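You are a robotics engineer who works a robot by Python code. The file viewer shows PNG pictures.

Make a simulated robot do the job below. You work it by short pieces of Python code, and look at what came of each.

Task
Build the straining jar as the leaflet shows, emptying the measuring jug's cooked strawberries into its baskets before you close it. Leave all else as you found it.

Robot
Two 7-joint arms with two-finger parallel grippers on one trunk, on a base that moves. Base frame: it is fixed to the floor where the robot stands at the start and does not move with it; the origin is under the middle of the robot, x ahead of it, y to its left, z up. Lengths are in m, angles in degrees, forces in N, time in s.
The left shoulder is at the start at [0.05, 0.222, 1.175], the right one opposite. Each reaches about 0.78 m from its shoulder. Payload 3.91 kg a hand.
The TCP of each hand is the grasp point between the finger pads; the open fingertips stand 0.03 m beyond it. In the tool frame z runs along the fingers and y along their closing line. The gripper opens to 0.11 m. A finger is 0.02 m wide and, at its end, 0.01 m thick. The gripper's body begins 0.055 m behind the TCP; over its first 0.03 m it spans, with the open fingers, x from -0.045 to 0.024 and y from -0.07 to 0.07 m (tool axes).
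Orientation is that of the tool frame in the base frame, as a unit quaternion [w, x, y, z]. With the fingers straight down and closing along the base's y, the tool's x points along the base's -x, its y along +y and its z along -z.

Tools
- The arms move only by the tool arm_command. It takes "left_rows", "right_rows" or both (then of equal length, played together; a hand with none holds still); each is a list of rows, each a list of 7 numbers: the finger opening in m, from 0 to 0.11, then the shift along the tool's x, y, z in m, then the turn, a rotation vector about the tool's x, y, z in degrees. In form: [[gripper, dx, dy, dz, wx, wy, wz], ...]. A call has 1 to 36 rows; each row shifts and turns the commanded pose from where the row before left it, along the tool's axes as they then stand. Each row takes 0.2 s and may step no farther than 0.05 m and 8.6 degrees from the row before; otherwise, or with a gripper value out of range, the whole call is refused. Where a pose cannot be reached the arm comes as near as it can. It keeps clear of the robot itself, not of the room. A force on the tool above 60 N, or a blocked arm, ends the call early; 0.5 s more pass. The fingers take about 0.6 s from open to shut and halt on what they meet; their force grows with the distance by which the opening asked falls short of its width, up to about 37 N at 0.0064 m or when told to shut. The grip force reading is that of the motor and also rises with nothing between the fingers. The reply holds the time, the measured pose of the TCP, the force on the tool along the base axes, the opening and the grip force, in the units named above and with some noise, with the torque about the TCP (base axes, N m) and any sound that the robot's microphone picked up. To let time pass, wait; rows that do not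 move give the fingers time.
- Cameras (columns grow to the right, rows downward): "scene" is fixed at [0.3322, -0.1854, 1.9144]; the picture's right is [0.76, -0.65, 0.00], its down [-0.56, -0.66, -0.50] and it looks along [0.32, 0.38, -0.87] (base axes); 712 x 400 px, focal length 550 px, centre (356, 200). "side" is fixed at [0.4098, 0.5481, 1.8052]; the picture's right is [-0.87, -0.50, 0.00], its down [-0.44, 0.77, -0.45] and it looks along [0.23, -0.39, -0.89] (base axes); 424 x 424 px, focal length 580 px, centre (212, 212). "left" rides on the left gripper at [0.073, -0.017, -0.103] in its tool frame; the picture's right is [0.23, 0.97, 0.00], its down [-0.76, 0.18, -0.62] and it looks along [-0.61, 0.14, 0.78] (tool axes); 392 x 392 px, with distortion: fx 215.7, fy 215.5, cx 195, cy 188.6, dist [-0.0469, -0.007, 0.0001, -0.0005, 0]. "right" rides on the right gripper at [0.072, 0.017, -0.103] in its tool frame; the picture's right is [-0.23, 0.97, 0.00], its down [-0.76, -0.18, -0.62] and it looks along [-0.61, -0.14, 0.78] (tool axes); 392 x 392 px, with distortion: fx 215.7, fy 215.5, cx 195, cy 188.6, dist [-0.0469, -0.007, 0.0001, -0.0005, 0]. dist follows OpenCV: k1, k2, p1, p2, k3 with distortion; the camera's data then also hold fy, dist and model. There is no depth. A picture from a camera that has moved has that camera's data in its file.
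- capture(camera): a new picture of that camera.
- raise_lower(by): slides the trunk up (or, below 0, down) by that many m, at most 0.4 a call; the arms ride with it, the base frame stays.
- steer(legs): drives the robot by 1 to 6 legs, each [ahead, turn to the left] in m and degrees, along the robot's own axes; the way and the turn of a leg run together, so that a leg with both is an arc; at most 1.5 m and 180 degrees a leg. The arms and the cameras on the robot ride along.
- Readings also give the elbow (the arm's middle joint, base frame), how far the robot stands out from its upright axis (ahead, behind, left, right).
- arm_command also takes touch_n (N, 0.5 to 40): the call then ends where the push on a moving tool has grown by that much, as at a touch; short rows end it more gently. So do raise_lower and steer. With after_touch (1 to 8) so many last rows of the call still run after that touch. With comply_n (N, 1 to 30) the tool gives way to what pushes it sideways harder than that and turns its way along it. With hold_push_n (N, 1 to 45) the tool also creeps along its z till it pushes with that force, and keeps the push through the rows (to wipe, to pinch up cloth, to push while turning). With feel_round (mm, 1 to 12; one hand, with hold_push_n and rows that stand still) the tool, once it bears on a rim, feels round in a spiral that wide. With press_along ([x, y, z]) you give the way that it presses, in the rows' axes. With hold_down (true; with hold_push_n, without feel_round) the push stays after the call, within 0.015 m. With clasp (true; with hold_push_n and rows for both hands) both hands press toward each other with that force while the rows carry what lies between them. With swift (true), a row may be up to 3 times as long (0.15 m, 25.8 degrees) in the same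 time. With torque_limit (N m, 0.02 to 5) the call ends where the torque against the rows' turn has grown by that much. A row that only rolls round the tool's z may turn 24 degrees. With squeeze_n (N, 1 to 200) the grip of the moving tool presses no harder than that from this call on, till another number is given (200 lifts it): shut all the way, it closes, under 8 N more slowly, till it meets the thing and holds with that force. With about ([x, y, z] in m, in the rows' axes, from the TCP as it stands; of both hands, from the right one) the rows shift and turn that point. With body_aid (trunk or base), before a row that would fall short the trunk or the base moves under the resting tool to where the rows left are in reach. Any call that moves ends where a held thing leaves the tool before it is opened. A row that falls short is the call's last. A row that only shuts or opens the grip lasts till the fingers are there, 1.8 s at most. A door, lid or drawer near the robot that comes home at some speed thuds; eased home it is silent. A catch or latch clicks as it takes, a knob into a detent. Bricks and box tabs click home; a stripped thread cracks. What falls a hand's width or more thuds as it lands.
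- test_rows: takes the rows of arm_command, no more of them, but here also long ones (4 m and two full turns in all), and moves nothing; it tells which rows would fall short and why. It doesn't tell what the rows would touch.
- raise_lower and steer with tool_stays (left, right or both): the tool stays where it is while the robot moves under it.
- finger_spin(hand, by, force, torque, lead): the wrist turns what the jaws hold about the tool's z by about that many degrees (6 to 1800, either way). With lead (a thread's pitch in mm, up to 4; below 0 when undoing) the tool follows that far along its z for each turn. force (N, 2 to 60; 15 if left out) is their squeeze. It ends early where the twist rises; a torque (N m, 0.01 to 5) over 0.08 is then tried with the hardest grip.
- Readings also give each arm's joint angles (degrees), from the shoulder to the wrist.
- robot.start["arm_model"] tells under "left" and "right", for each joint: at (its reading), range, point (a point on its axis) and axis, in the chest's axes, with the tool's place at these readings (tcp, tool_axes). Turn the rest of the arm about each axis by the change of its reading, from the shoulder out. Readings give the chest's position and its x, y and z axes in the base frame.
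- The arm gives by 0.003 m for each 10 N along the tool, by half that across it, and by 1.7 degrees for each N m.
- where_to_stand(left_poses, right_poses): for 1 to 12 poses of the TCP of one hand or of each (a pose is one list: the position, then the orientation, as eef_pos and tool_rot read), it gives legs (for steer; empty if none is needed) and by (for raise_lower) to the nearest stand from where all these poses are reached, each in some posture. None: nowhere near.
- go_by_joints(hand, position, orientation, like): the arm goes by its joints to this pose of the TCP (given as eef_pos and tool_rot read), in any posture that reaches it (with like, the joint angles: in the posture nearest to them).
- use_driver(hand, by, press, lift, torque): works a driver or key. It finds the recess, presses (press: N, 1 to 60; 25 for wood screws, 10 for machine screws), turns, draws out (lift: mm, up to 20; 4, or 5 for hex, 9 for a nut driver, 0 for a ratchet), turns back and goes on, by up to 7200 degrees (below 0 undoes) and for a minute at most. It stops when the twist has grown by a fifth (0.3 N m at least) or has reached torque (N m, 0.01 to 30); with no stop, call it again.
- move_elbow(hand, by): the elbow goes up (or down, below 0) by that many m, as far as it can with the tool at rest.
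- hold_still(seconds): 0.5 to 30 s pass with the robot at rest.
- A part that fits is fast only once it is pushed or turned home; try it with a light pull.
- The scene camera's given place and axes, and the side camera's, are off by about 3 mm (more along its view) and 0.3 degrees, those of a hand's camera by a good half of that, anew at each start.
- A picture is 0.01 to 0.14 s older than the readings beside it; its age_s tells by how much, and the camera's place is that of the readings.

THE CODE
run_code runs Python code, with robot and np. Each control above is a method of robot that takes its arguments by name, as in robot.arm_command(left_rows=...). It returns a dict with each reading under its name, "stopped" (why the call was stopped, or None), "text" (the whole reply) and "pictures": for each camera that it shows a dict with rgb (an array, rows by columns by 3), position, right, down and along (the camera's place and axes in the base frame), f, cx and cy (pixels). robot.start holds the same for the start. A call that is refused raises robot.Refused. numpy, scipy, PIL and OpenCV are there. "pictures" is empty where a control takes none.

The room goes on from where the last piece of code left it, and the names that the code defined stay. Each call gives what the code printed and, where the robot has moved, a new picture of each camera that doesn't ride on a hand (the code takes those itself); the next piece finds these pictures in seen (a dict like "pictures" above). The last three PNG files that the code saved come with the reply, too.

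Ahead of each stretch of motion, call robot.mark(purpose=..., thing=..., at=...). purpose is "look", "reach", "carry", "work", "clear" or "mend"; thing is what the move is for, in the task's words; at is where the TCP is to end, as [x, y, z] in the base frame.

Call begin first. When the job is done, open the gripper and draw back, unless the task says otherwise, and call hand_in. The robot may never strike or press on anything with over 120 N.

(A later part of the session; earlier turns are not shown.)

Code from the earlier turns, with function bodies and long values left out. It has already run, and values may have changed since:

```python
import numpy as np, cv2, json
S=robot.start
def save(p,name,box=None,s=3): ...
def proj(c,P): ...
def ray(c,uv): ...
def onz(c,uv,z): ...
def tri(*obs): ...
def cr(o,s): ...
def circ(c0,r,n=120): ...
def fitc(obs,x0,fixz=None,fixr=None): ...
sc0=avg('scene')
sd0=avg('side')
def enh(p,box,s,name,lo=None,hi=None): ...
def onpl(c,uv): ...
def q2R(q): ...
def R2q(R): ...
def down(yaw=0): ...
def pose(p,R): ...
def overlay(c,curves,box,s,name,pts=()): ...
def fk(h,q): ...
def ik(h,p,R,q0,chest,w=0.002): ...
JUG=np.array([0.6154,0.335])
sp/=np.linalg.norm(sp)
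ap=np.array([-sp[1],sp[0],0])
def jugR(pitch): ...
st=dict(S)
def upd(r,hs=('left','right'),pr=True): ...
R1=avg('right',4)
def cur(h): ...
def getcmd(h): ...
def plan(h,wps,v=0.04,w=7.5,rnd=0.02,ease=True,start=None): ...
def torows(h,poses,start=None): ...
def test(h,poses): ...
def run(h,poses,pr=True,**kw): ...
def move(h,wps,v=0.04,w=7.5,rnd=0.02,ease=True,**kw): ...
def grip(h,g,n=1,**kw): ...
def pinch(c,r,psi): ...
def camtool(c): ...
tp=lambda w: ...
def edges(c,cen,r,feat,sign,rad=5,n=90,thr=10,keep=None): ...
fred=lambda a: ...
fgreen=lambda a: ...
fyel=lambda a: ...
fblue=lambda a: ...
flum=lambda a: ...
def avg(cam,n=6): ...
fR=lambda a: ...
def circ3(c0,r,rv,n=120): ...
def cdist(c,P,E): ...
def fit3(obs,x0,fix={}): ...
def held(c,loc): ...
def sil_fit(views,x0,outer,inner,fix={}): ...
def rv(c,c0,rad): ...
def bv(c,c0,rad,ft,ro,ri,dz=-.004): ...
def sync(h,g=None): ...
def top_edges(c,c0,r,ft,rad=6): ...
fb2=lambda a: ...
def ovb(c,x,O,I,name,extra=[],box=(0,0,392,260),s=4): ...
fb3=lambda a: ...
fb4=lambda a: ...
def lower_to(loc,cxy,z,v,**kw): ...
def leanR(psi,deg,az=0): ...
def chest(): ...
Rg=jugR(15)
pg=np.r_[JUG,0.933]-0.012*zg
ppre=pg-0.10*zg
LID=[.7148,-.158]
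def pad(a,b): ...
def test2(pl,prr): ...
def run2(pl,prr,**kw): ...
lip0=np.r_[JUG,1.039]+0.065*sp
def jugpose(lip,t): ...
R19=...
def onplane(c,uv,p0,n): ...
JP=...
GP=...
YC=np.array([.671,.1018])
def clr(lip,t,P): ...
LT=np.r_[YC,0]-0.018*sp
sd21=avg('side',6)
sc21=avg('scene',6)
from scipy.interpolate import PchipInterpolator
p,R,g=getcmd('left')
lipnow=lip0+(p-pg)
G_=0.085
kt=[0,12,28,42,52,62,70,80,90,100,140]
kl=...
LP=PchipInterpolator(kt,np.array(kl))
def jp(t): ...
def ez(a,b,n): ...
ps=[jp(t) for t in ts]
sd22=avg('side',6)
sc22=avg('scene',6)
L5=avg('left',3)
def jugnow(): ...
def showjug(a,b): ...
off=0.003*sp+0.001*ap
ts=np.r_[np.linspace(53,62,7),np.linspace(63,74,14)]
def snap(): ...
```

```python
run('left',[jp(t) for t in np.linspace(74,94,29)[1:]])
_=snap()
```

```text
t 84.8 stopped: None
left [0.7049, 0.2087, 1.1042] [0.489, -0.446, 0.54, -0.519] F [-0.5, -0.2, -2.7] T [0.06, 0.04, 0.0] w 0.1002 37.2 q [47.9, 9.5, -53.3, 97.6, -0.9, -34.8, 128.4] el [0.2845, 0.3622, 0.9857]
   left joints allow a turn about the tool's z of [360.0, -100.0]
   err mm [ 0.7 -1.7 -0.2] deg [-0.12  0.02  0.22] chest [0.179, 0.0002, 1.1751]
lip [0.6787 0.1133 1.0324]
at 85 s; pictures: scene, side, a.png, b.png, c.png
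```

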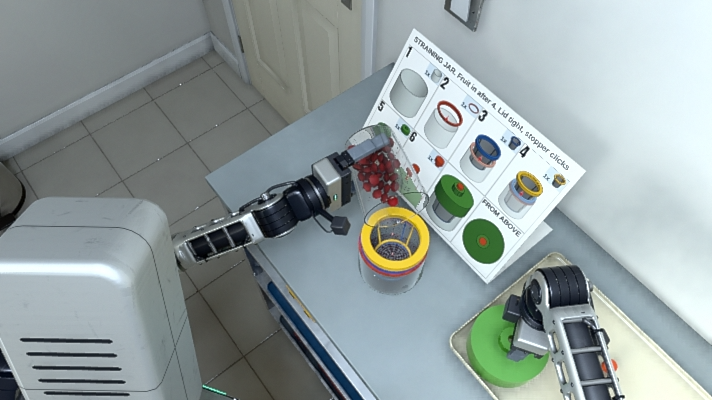

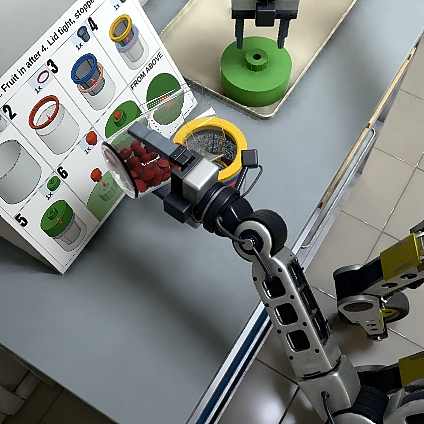

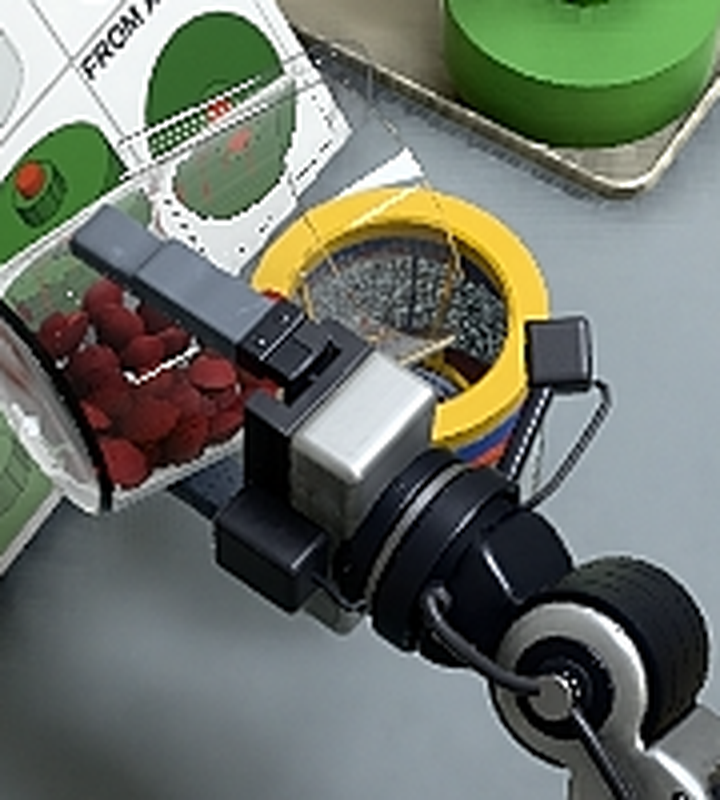

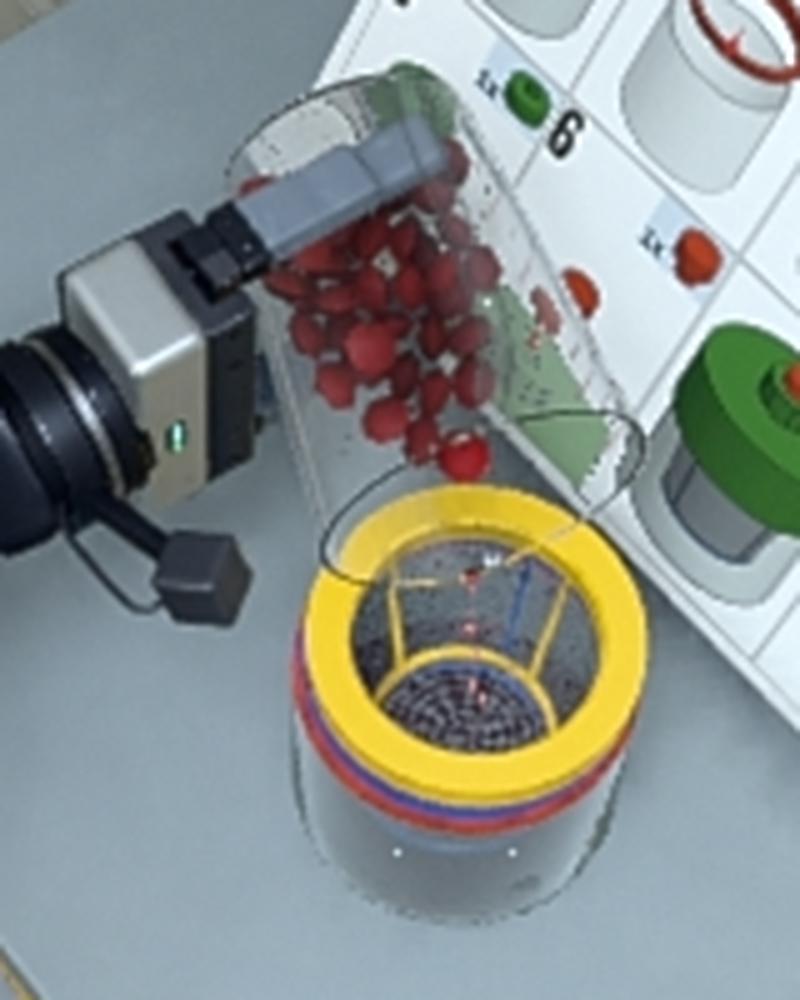

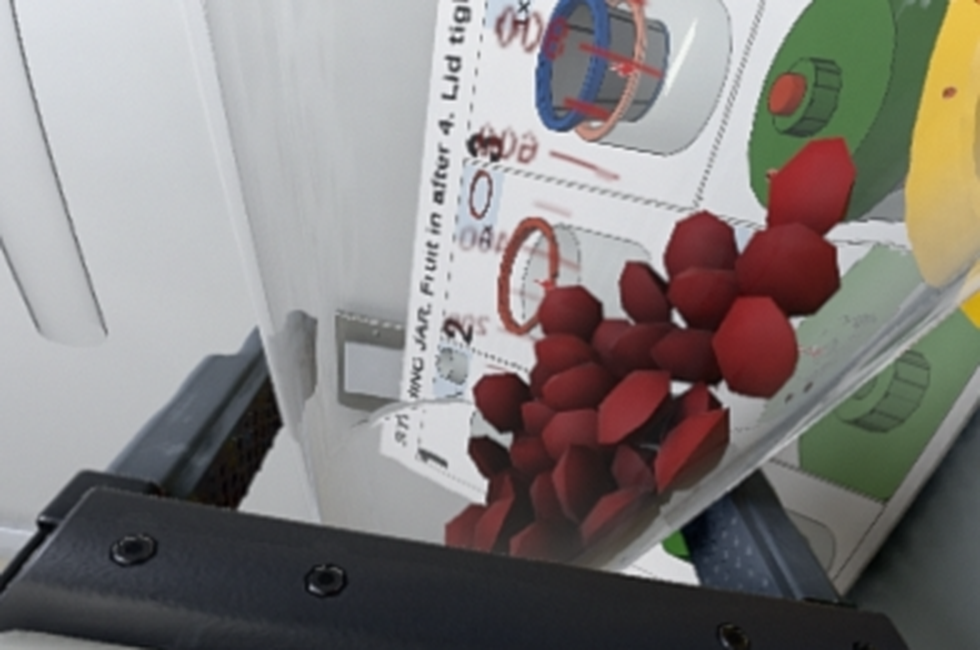

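```python
off0=off.copy();off1=-0.0005*sp-0.001*ap
kl[-1]=LT+[0,0,1.032];LP=PchipInterpolator(kt,np.array(kl))
ps=[]
for i,t in enumerate(np.linspace(94,112,25)[1:]):
    off=off0+(off1-off0)*min(1,(i+1)/6);ps.append(jp(t))
run('left',ps)
_=snap()
```

```text
t 94.0 stopped: None
left [0.6936, 0.1894, 1.1306] [0.58, -0.338, 0.579, -0.462] F [0.4, -0.6, -2.3] T [0.08, -0.02, 0.0] w 0.1001 36.6 q [51.4, 10.4, -57.6, 100.6, -8.3, -35.5, 121.5] el [0.289, 0.3723, 0.9995]
   left joints allow a turn about the tool's z of [360.0, -100.0]
   err mm [ 0.2 -0.  -0.2] deg [-0.16 -0.18  0.1 ] chest [0.1803, 0.0011, 1.1755]
lip [0.6778 0.119  1.0319]
at 95 s; pictures: scene, side, a.png, b.png, c.png
```

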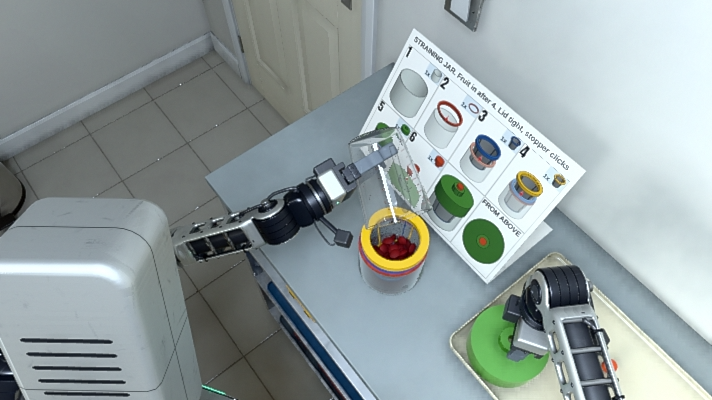

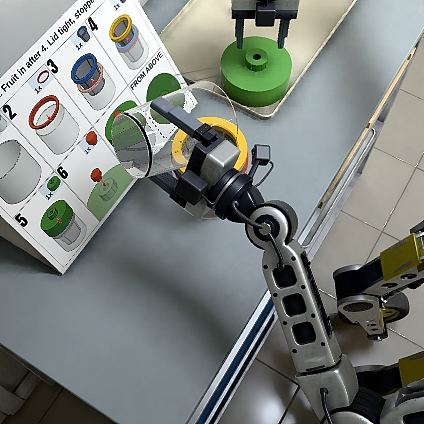

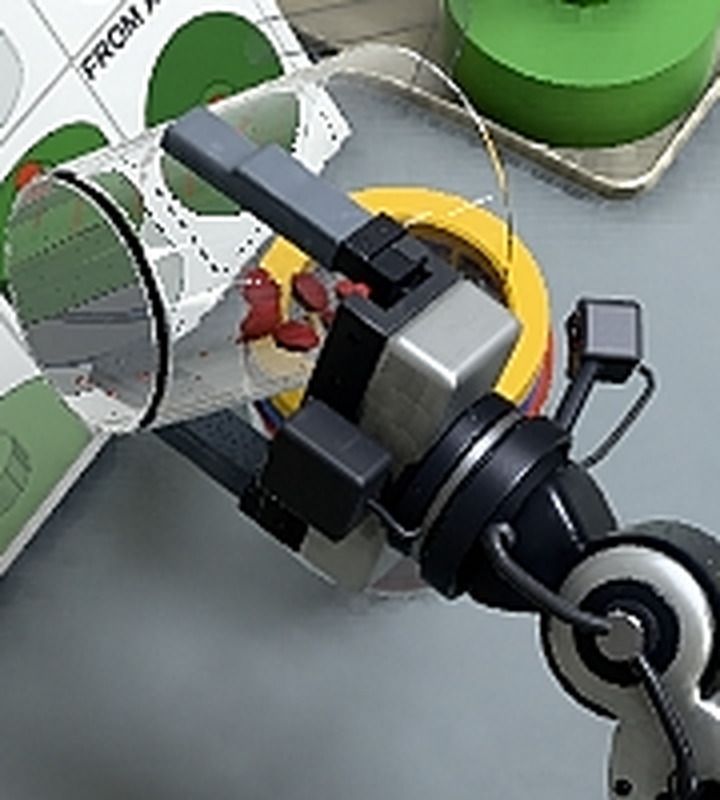

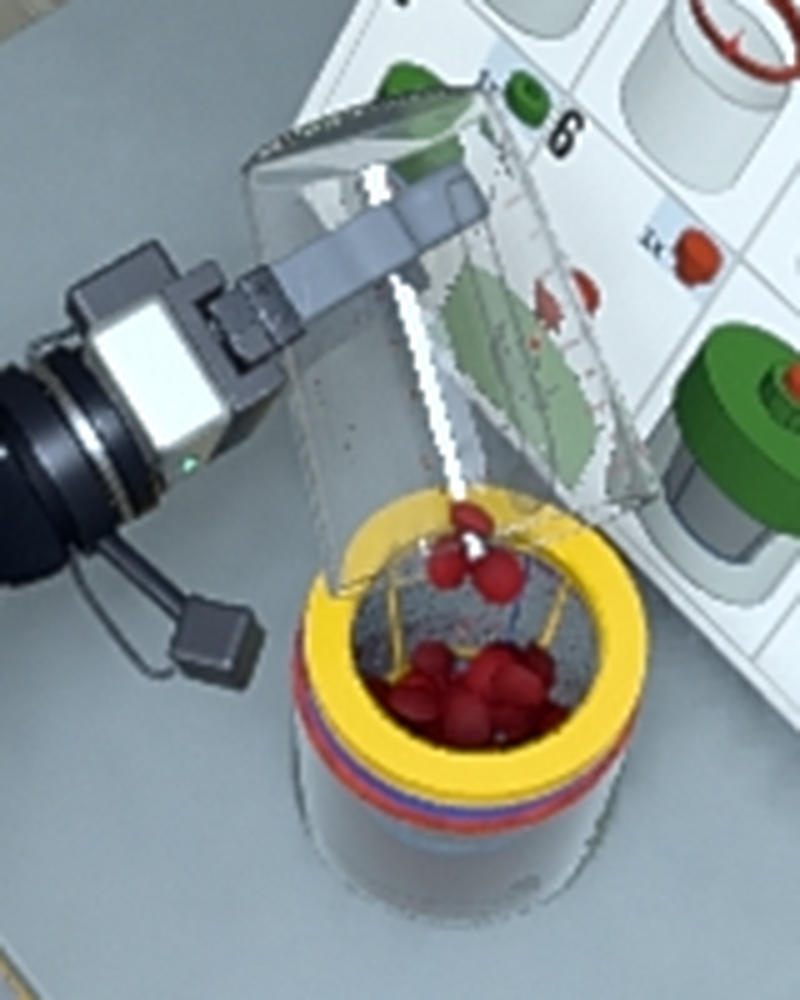

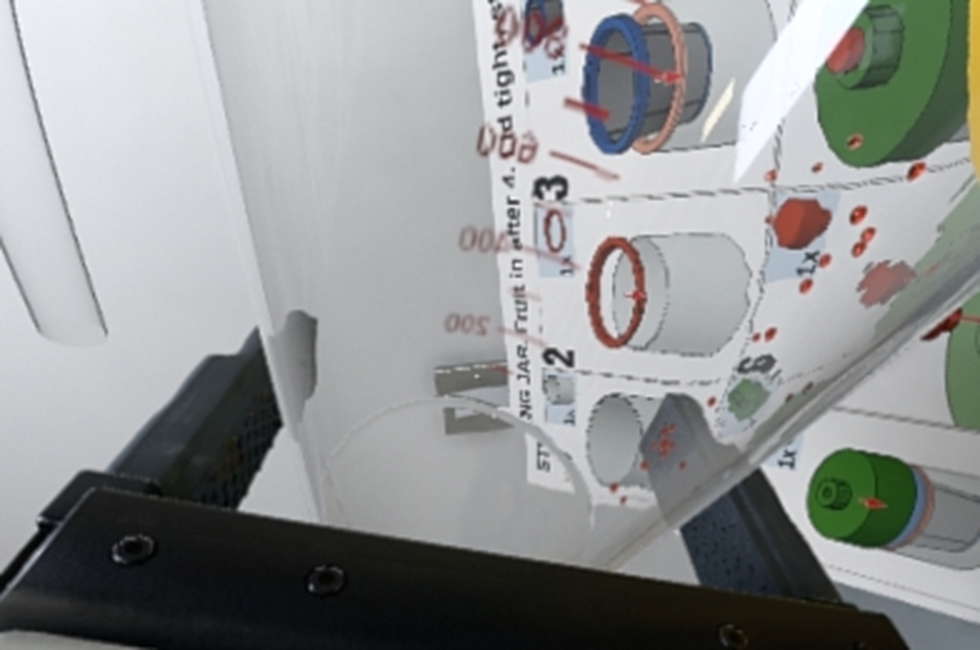

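```python
a=avg('side',3);b=avg('scene',3);c=avg('right',3)
save(a,'a.png',(90,60,300,280),4);save(b,'b.png',(310,110,480,330),5);save(c,'c.png',(0,0,392,260),3)
```

```text
at 95 s; pictures: a.png, b.png, c.png
```

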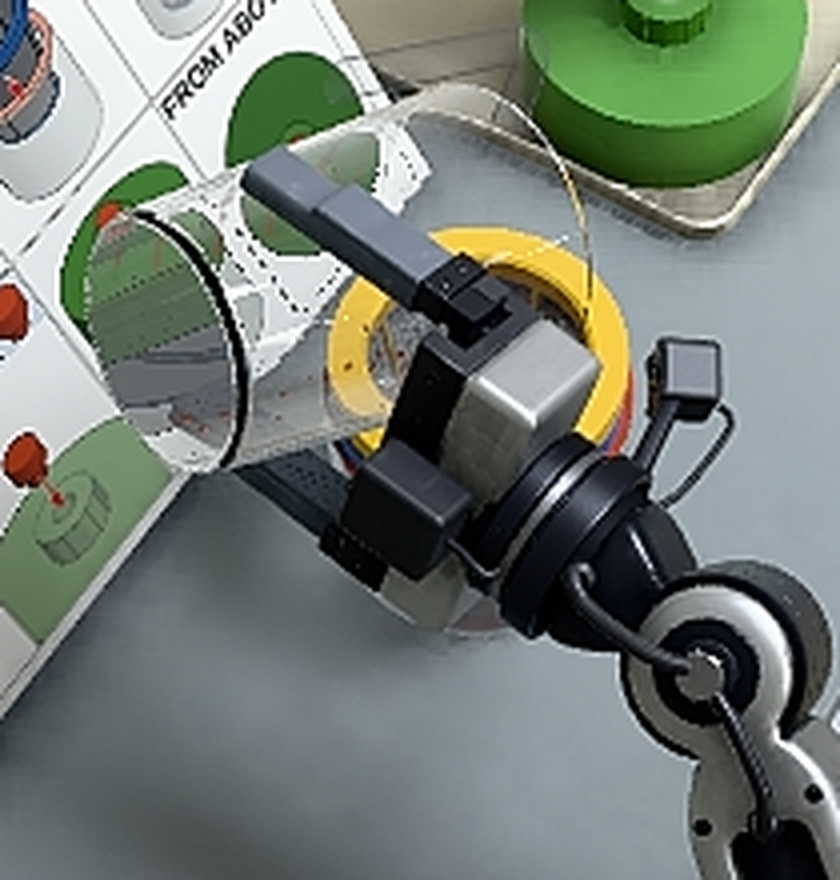

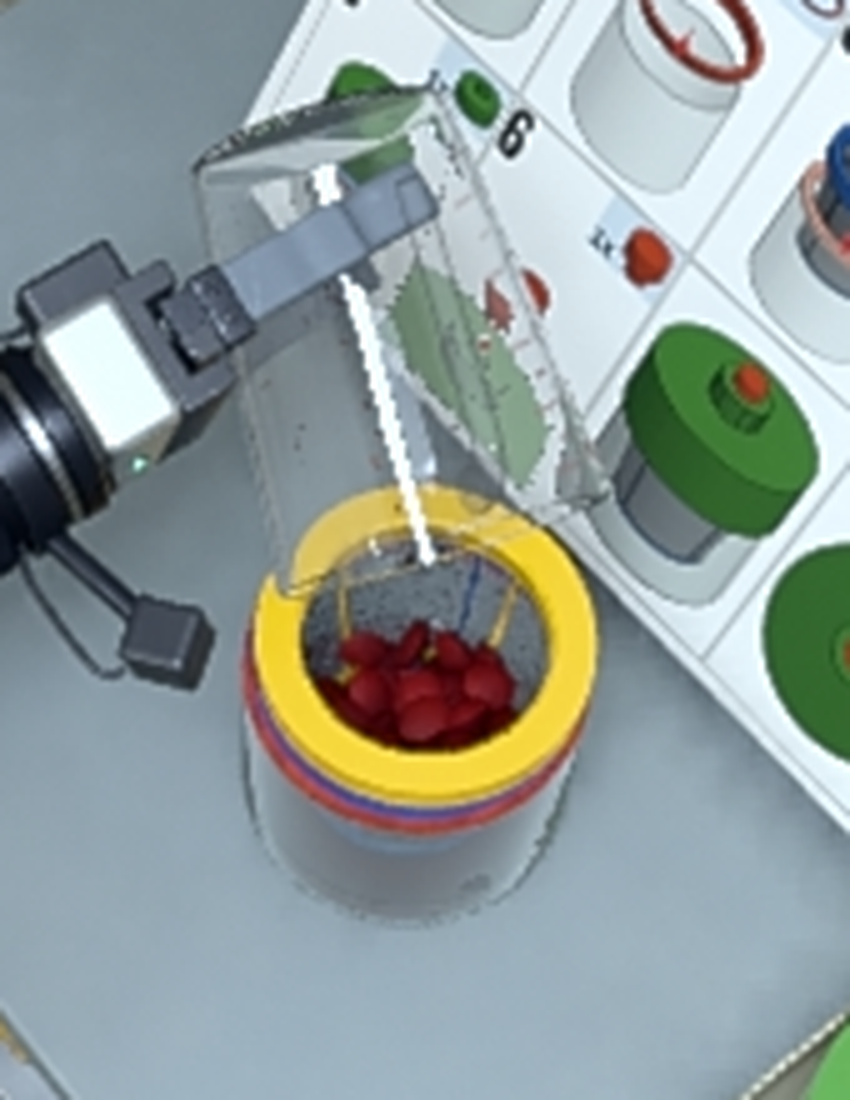

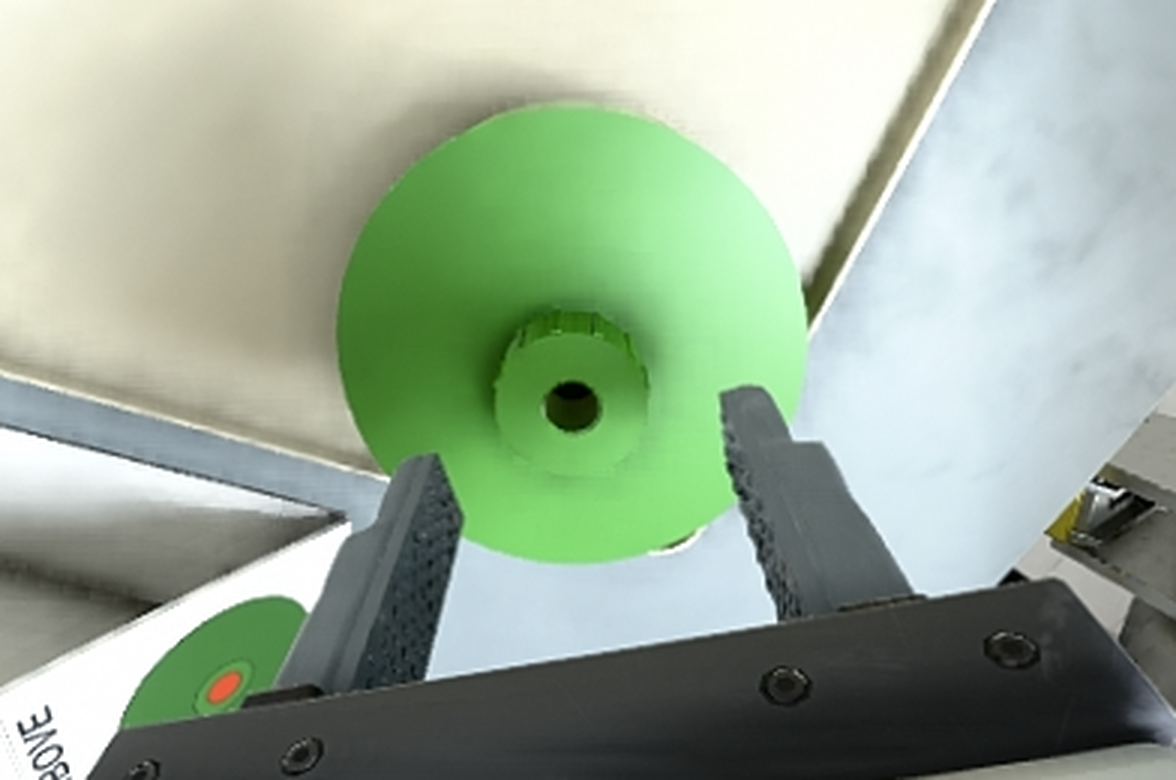

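```python
robot.mark(purpose='carry',thing='empty measuring jug back to its place',at=[float(v) for v in pg])
ps=[]
for t in ez(112,0,29):
    off=off1*t/112+np.array([0,0,-0.012])*max(0,1-t/10)**2;ps.append(jp(t))
p=ps[-1][0]
ps+= [(p+(pg+[0,0,0.008]-p)*s,Rg,G_) for s in (0.3,0.7,1.0)]
if 'every row' in test('left',ps)['text']:
    run('left',ps)
    move('left',[(pg+[0,0,-0.004],None,None)],v=0.002,ease=False,touch_n=2.5)
a=avg('side',3);save(a,'a.png',(85,110,275,405),4)
```

```text
32 rows: every row is in reach
t 101.8 stopped: None
left [0.6042, 0.3385, 0.9435] [0.117, 0.779, -0.154, 0.597] F [0.9, -0.6, -1.1] T [-0.03, 0.01, -0.02] w 0.1001 36.7 q [26.0, 28.8, -32.3, 96.1, 76.2, -35.2, 141.3] el [0.1478, 0.3994, 0.9468]
   left joints allow a turn about the tool's z of [320.0, -50.0]
   err mm [-0.5 -0.9 -0.6] deg [0.12 0.05 0.04] chest [0.1804, 0.0011, 1.1757]
t 103.5 stopped: stopped in row 6 (left hand): the force on the tool changed by as much as was asked; the commanded pose now lies on the row's line, as far along as the tool got
left [0.6038, 0.3393, 0.9366] [0.117, 0.778, -0.155, 0.597] F [0.5, -0.4, -0.2] T [0.03, 0.01, 0.0] w 0.1001 37.4 q [25.6, 28.5, -32.3, 95.1, 77.3, -34.8, 139.4] el [0.149, 0.3943, 0.9404]
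   left joints allow a turn about the tool's z of [310.0, -50.0]
   stopped in row 6 (left hand) the force on the tool changed by as much as was asked; the commanded pose now lies on the row's line, as far along as the tool got
   err mm [-0.9 -0.1  4.5] deg [ 0.17 -0.04 -0.07] chest [0.1802, 0.001, 1.1757]
at 104 s; pictures: scene, side, a.png
```

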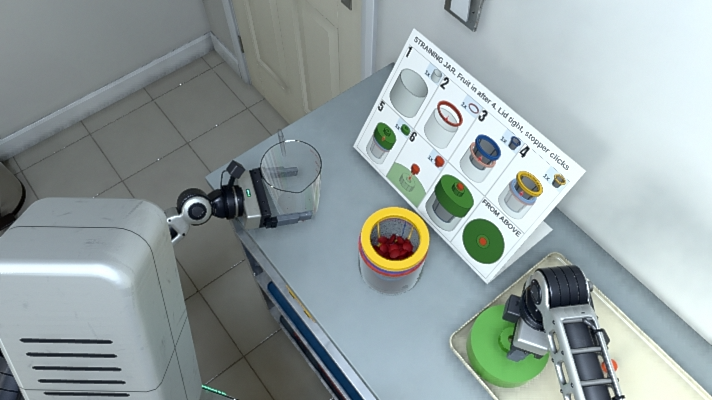

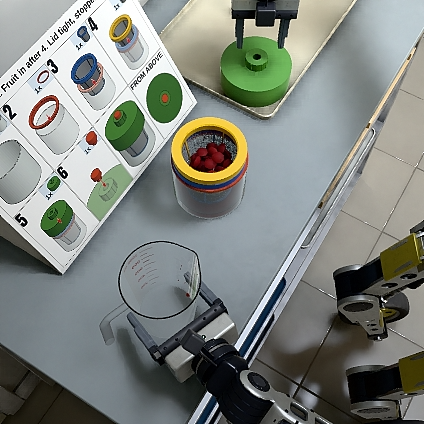

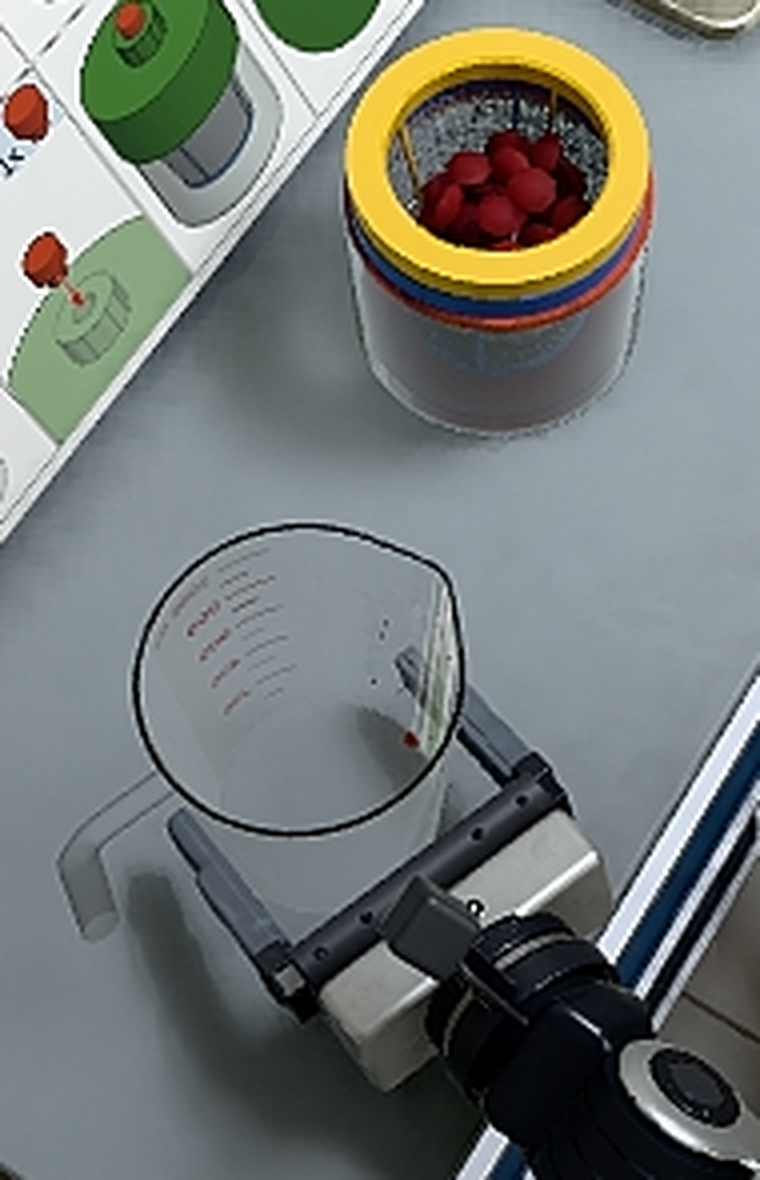

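```python
c=avg('left',4);save(c,'a.png',(0,0,392,260),3.5)
R20=avg('right',6);print(R20['position'],R19['position'])
cl=LID+[.942]
for c in(R19,R20):
    El=edges(c,cl,.0685,fgreen,1,6,n=180,thr=4)
    print(fit3([(c,El)],cl+[.0685],{2:.942,4:0,5:0}),onz(c,(572.5/3,407/3),.959))
print(tri((R20,np.array([572.5/3,407/3])),(R1,np.array([626/4,464/4]))))
El1=edges(R1,cl,.0685,fgreen,1,4,n=180,thr=4,keep=lambda e,a:not(100<a<240))
print(fit3([(R20,El),(R1,El1)],cl+[.0685],{4:0,5:0}))
```

```text
[ 0.7347 -0.231   1.1247] [ 0.7339 -0.2324  1.1239]
(array([ 0.715 , -0.1582,  0.942 ,  0.0681,  0.    ,  0.    ]), 0.12) [ 0.71489178 -0.15868106  0.959     ]
(array([ 0.7164, -0.1569,  0.942 ,  0.0683,  0.    ,  0.    ]), 0.12) [ 0.71617052 -0.15708005  0.959     ]
(array([ 0.7159, -0.1578,  0.9596]), [array([ 0.6, -0.4]), array([0.2, 0.4])])
(array([ 0.7166, -0.1577,  0.9438,  0.0676,  0.    ,  0.    ]), 0.2)
at 104 s; pictures: a.png
```

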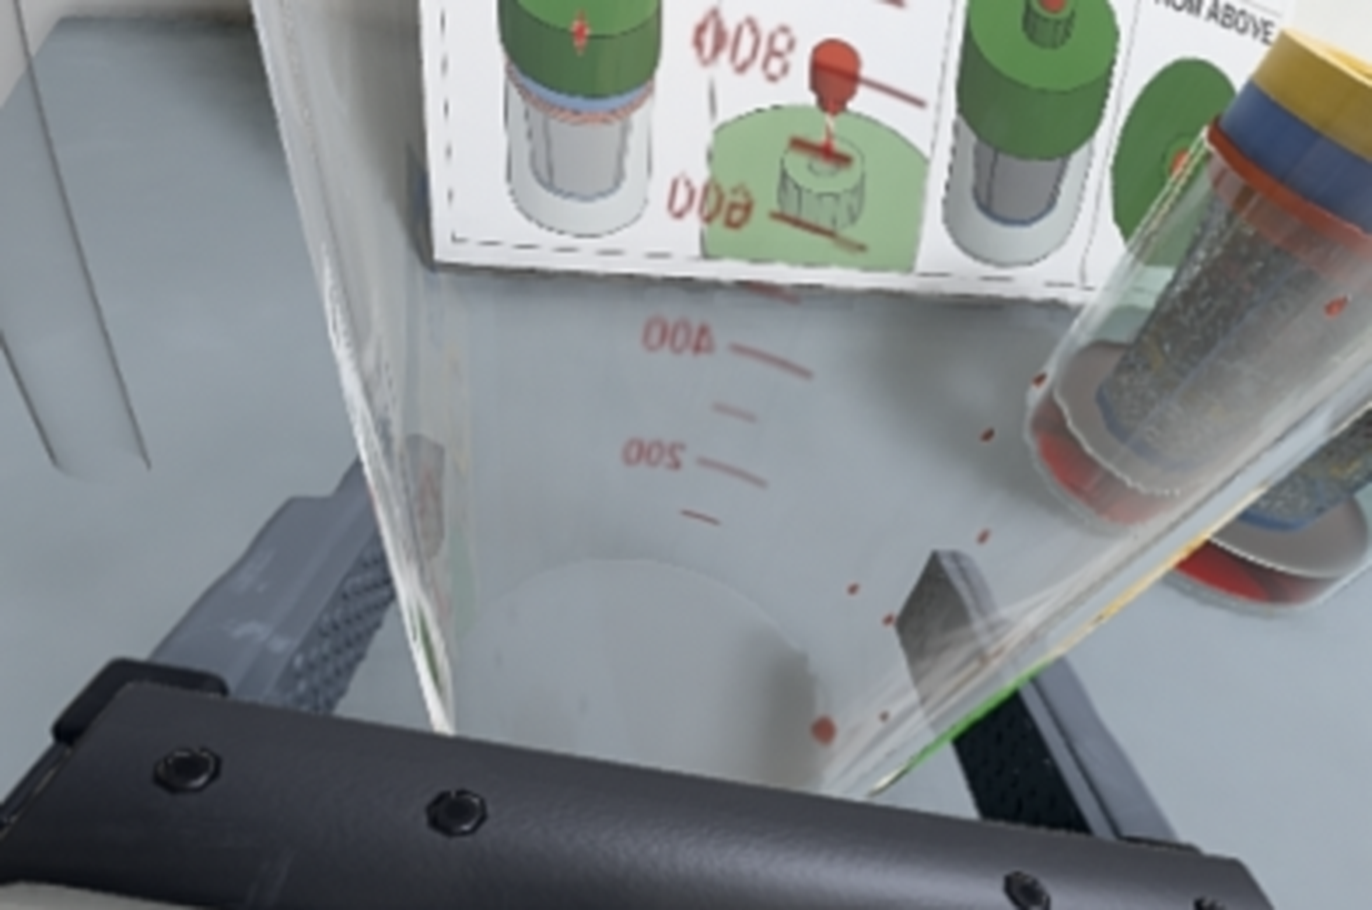

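```python
robot.mark(purpose='clear',thing='measuring jug',at=[float(v) for v in ppre])
grip('left',0.11,pr=False)
LID=[.7157,-.1579]
robot.mark(purpose='reach',thing='green lid, by its knob',at=LID+[0.976])
pl=plan('left',[(ppre,Rg,0.11)],v=0.02)
sync('right');prr=plan('right',[(LID+[0.998],down(120),0.062),(LID+[0.9758],down(120),0.058)],v=0.009,rnd=0.005)
run2(*pad(pl,prr))
R21=avg('right',6)
def toolcam(h):
    s=1 if h=='right' else -1;c={k:v for k,v in S['pictures'][h].items()}
    c.update(position=np.array([.0722 if s>0 else .0727,.0173*s,-.1032]),right=np.array([-.2273*s,.9738,0]),down=np.array([-.7620,-.1778*s,-.6227]),along=np.array([-.6064,-.1416*s,.7825]));return c
def lidtool(c,z):
    t=toolcam('right');t['rgb']=c['rgb'];E_=edges(t,[0,0,z],.068,fgreen,1,8,n=180,thr=4,keep=lambda e,a:e[1]<225-0.125*(e[0]-100)-5)
    return fit3([(t,E_)],[0,0,z,.068],{3:.068}),fit3([(t,E_)],[0,0,z,.068],{3:.068,4:0,5:0})
print(lidtool(R21,.033));save(R21,'a.png',(0,0,392,260),3)
```

```text
t 106.0 stopped: None
left [0.5178, 0.3761, 0.9641] [0.119, 0.78, -0.152, 0.595] F [0.0, 0.3, 0.2] T [0.02, 0.03, 0.02] w 0.1104 0.0 q [13.8, 43.5, -21.7, 109.7, 87.9, -36.4, 138.4] el [0.0624, 0.4235, 0.9676]
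right [0.7168, -0.1589, 0.9735] [0.002, 0.864, -0.503, 0.0] F [0.5, 0.3, -0.3] T [0.01, 0.02, 0.01] w 0.0569 0.0 q [-51.1, 99.5, 44.7, 107.4, 93.7, -81.9, -64.1] el [0.5422, -0.3824, 1.2025]
   left joints allow a turn about the tool's z of [310.0, -30.0]
   right joints allow a turn about the tool's z of [230.0, -100.0]
left err mm [ 2.5 -0.   2.1] deg [-0.15  0.36  0.07]
right err mm [ 1.1 -1.  -2.3] deg [-0.2   0.11 -0.41]
((array([-0.0017,  0.0007,  0.0324,  0.068 , -0.    , -0.0022]), 0.1), (array([-0.0017,  0.0007,  0.0324,  0.068 ,  0.    ,  0.    ]), 0.1))
at 106 s; pictures: scene, side, a.png
```

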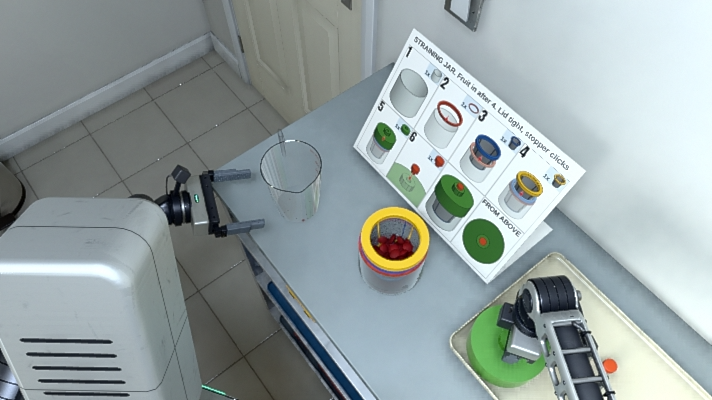

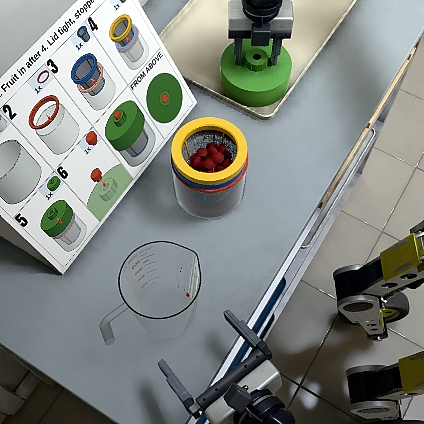

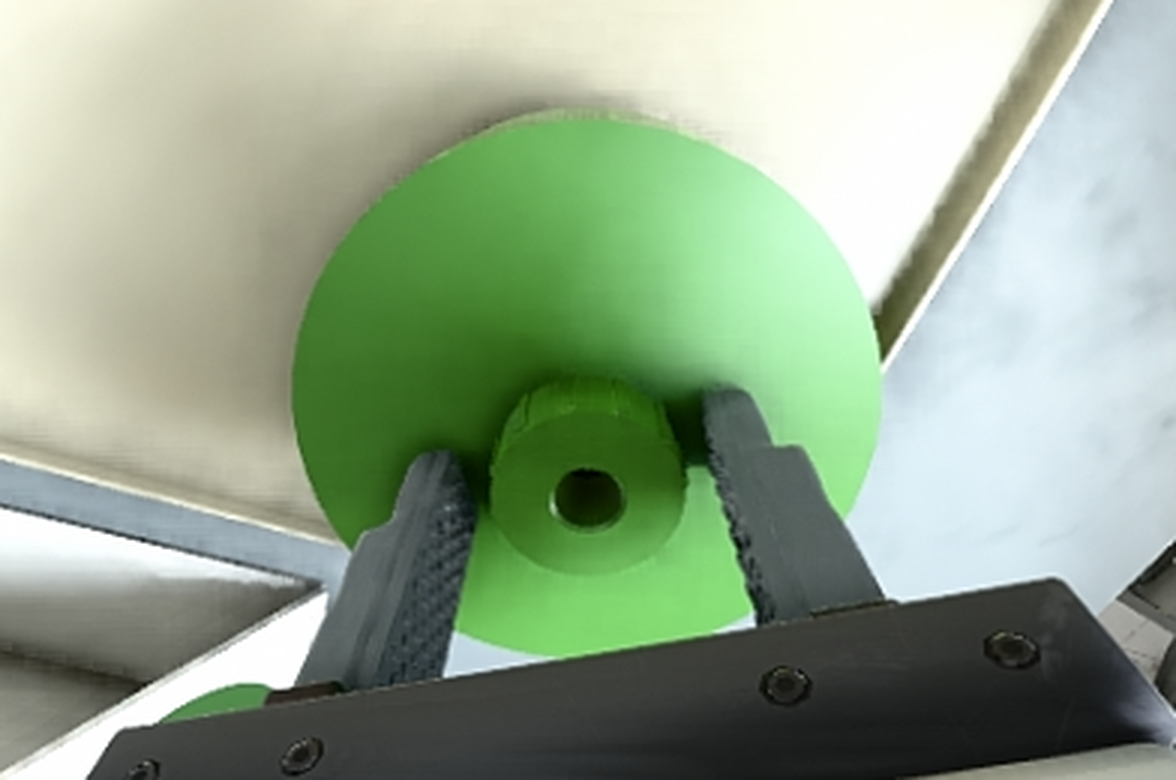

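```python
grip('right',0.02,squeeze_n=200)
JC=np.array([.6698,.1029])
if 0.036<st['right_gripper_width']<0.046:
    p,R,g=getcmd('right')
    ps=plan('right',[(p+[0,0,0.07],None,None),([0.695,-0.09,1.13],down(140),None),(np.r_[JC+[0,-0.02],1.13],down(168),None),(np.r_[JC,1.113],down(170),None)],v=0.03,rnd=0.012)
    if 'every row' in test('right',ps)['text']:
        robot.mark(purpose='carry',thing='green lid onto the jar',at=[.6698,.1029,1.06]);run('right',ps)
R22=avg('right',6);sd23=avg('side',6);sc23=avg('scene',6);L6=avg('left',4)
print(lidtool(R22,.033))
LO=[(.068,0),(.068,-.0475)]
def lv(c,c0,rad=4):
    fg=lambda a:np.clip(fgreen(a),8,35)*3
    cam_az=np.degrees(np.arctan2(*(c['position'][:2]-np.array(c0)[:2])[::-1]));near=lambda a:abs((a-cam_az+180)%360-180)
    return (c,np.r_[edges(c,c0,.068,fg,1,rad,n=180,thr=8,keep=lambda e,a:near(a)>100),edges(c,np.array(c0)-[0,0,.0475],.068,fg,1,rad,n=180,thr=8,keep=lambda e,a:near(a)<70)],[])
c0=held(R22,[-.001,0,.0324]);print(c0)
print('lid on tray by fixed',sil_fit([lv(sd0,LID+[.94]),lv(sc0,LID+[.94])],LID+[.94],LO,[],{3:0,4:0,6:0}))
x,e=sil_fit([lv(sd23,c0),lv(sc23,c0)],c0,LO,[],{3:0,4:0,6:0});print('now',x,e)
ovb(sd23,x,LO,[],'a.png',box=(150,70,280,230),s=5);ovb(sc23,x,LO,[],'b.png',box=(330,150,460,300),s=5);save(L6,'c.png',(240,0,392,150),5)
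```

```text
t 107.0 stopped: None
right [0.7168, -0.1588, 0.9735] [0.002, 0.865, -0.502, 0.0] F [0.0, 0.6, 0.2] T [-0.01, -0.02, 0.01] w 0.0398 37.2 q [-51.1, 99.5, 44.7, 107.5, 93.7, -81.9, -64.1] el [0.5422, -0.3824, 1.2025]
   left_mean force [0.02, -0.27, -0.09]
   right_mean force [-0.35, -0.05, -0.14]
   right joints allow a turn about the tool's z of [230.0, -100.0]
   err mm [ 1.1 -0.9 -2.3] deg [-0.2   0.11 -0.26] chest [0.1802, 0.001, 1.1757]
15 rows: every row is in reach
t 110.5 stopped: None
right [0.6701, 0.1033, 1.1115] [-0.001, 0.996, -0.087, -0.001] F [0.0, -0.6, -0.5] T [0.01, 0.0, 0.01] w 0.0398 36.9 q [-54.9, 146.8, 63.1, 89.8, 119.0, -85.0, -90.3] el [0.6021, -0.1786, 1.3187]
   right joints allow a turn about the tool's z of [260.0, -80.0]
   err mm [ 0.3  0.4 -1.5] deg [0.12 0.1  0.02] chest [0.1802, 0.001, 1.1758]
((array([-0.0016,  0.0002,  0.0321,  0.068 ,  0.0009, -0.0044]), 0.12), (array([-0.0016,  0.0002,  0.032 ,  0.068 ,  0.    ,  0.    ]), 0.13))
[0.66905622 0.10354358 1.0791023 ]
lid on tray by fixed (array([ 0.7166, -0.1588,  0.9369,  0.    ,  0.    ,  0.0013,  0.    ]), 0.26)
now [0.668  0.1042 1.0799 0.     0.     0.0012 0.    ] 0.37
at 110 s; pictures: scene, side, a.png, b.png, c.png
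```

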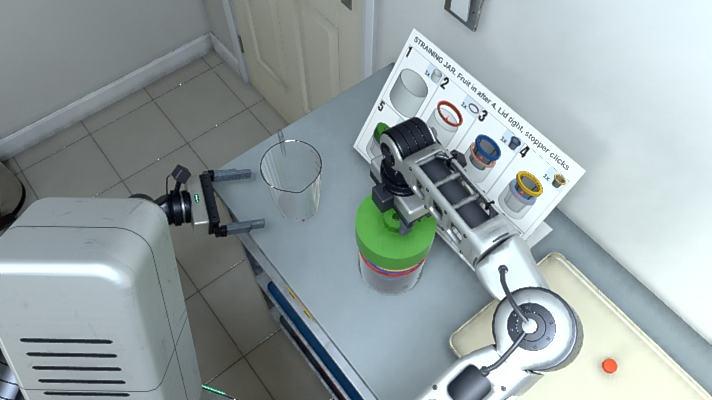

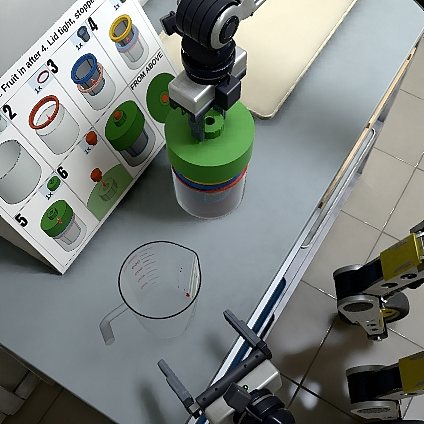

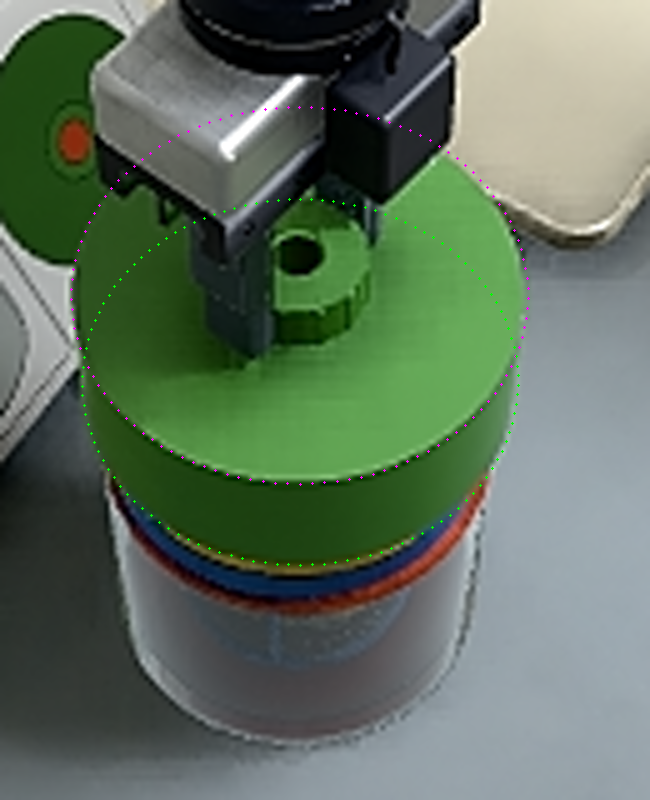

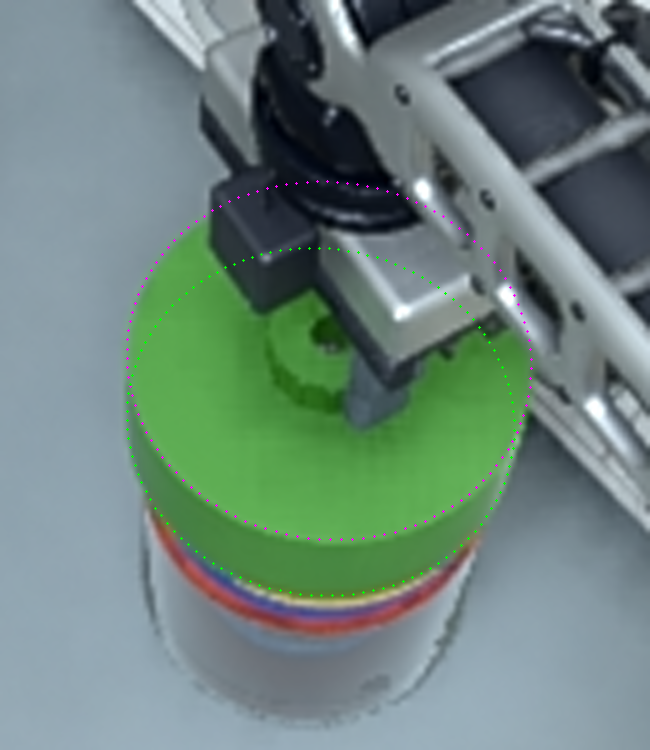

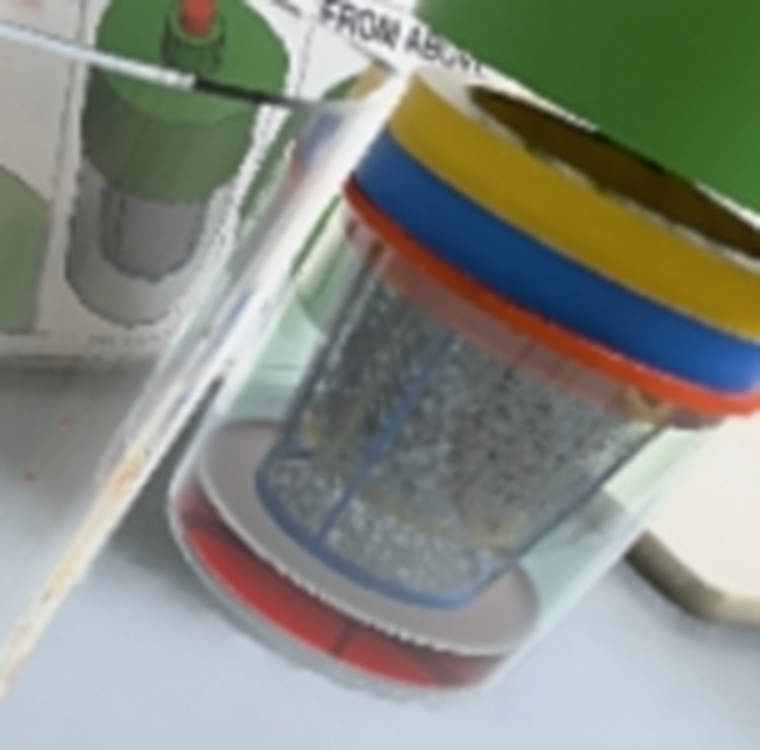

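```python
def lidfix(zg,n=4):
    a=avg('side',n);b=avg('scene',n);c0=[.6695,.103,zg]
    x,e=sil_fit([lv(a,c0),lv(b,c0)],c0,LO,[],{3:0,4:0,6:0});x,e=sil_fit([lv(a,x[:3],3),lv(b,x[:3],3)],x[:3],LO,[],{3:0,4:0,6:0});print('lid',x,e);return x,a,b
p,R,g=getcmd('right');d=np.array([0.0008,-0.0012,0])
move('right',[(p+d+[0,0,-0.012],None,None),(p+d+[0,0,-0.032],None,None)],v=0.008,rnd=0.003)
x,a,b=lidfix(cur('right')[0][2]-0.032)
L7=avg('left',4);save(L7,'c.png',(240,0,392,150),5)
```

```text
t 112.1 stopped: None
right [0.6731, 0.1016, 1.0789] [0.0, 0.996, -0.087, -0.001] F [0.1, -0.4, -1.0] T [0.03, -0.03, 0.03] w 0.0398 37.4 q [-57.5, 146.2, 61.2, 91.5, 116.7, -81.0, -89.8] el [0.6082, -0.1775, 1.3061]
   right joints allow a turn about the tool's z of [260.0, -80.0]
   err mm [ 2.5 -0.1 -2.1] deg [0.01 0.11 0.02] chest [0.1802, 0.001, 1.1757]
lid [0.6713 0.1027 1.047  0.     0.     0.0014 0.    ] 0.47
at 112 s; pictures: scene, side, c.png
```

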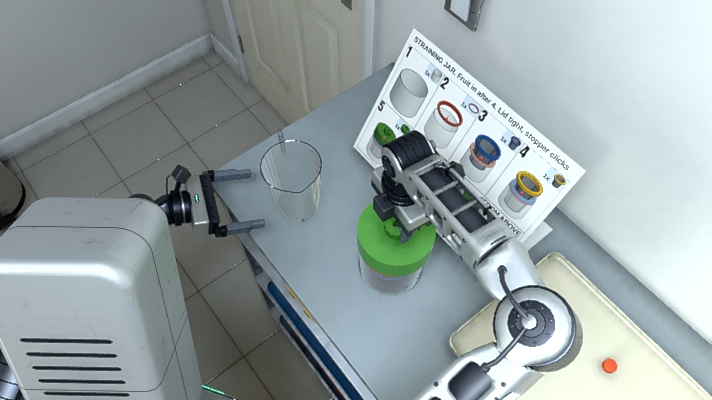

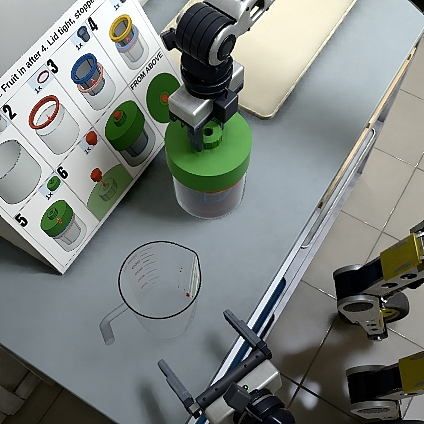

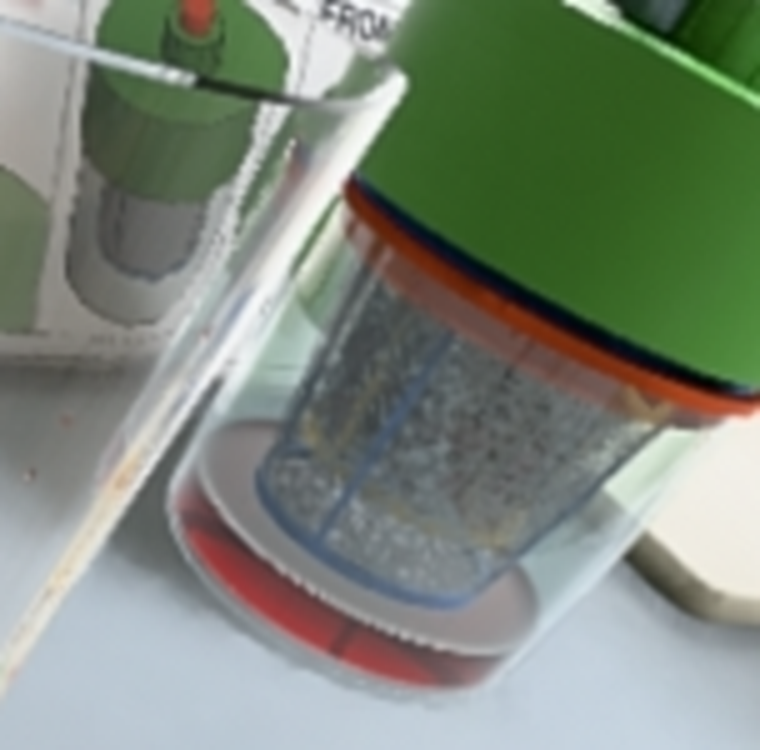

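```python
p,R,g=getcmd('right');d=np.array([-0.0024,0.0003,0])
move('right',[(p+d+[0,0,-0.003],None,None),(p+d+[0,0,-0.03],None,None)],v=0.002,rnd=0.001,ease=False,touch_n=4)
x,a,b=lidfix(cur('right')[0][2]-0.032)
L8=avg('left',4);save(L8,'c.png',(240,0,392,150),5);R23=avg('right',3);print(lidtool(R23,.033))
```

```text
t 114.9 stopped: stopped in row 12 (right hand): the force on the tool changed by as much as was asked; the commanded pose now lies on the row's line, as far along as the tool got
right [0.6709, 0.1027, 1.0631] [0.001, 0.996, -0.088, -0.002] F [1.1, 0.5, 0.3] T [-0.05, 0.13, -0.02] w 0.0397 37.1 q [-58.8, 146.1, 60.3, 92.6, 115.8, -79.0, -89.1] el [0.6091, -0.1758, 1.3011]
   right joints allow a turn about the tool's z of [260.0, -80.0]
   stopped in row 12 (right hand) the force on the tool changed by as much as was asked; the commanded pose now lies on the row's line, as far along as the tool got
   err mm [ 2.7  0.7 12.1] deg [-0.09  0.24 -0.1 ] chest [0.1803, 0.0011, 1.1757]
lid [0.6691 0.1027 1.0284 0.     0.     0.0015 0.    ] 0.39
((array([-0.0015,  0.0001,  0.0324,  0.068 ,  0.0012,  0.0019]), 0.13), (array([-0.0015,  0.0001,  0.0324,  0.068 ,  0.    ,  0.    ]), 0.12))
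at 116 s; pictures: scene, side, c.png
```

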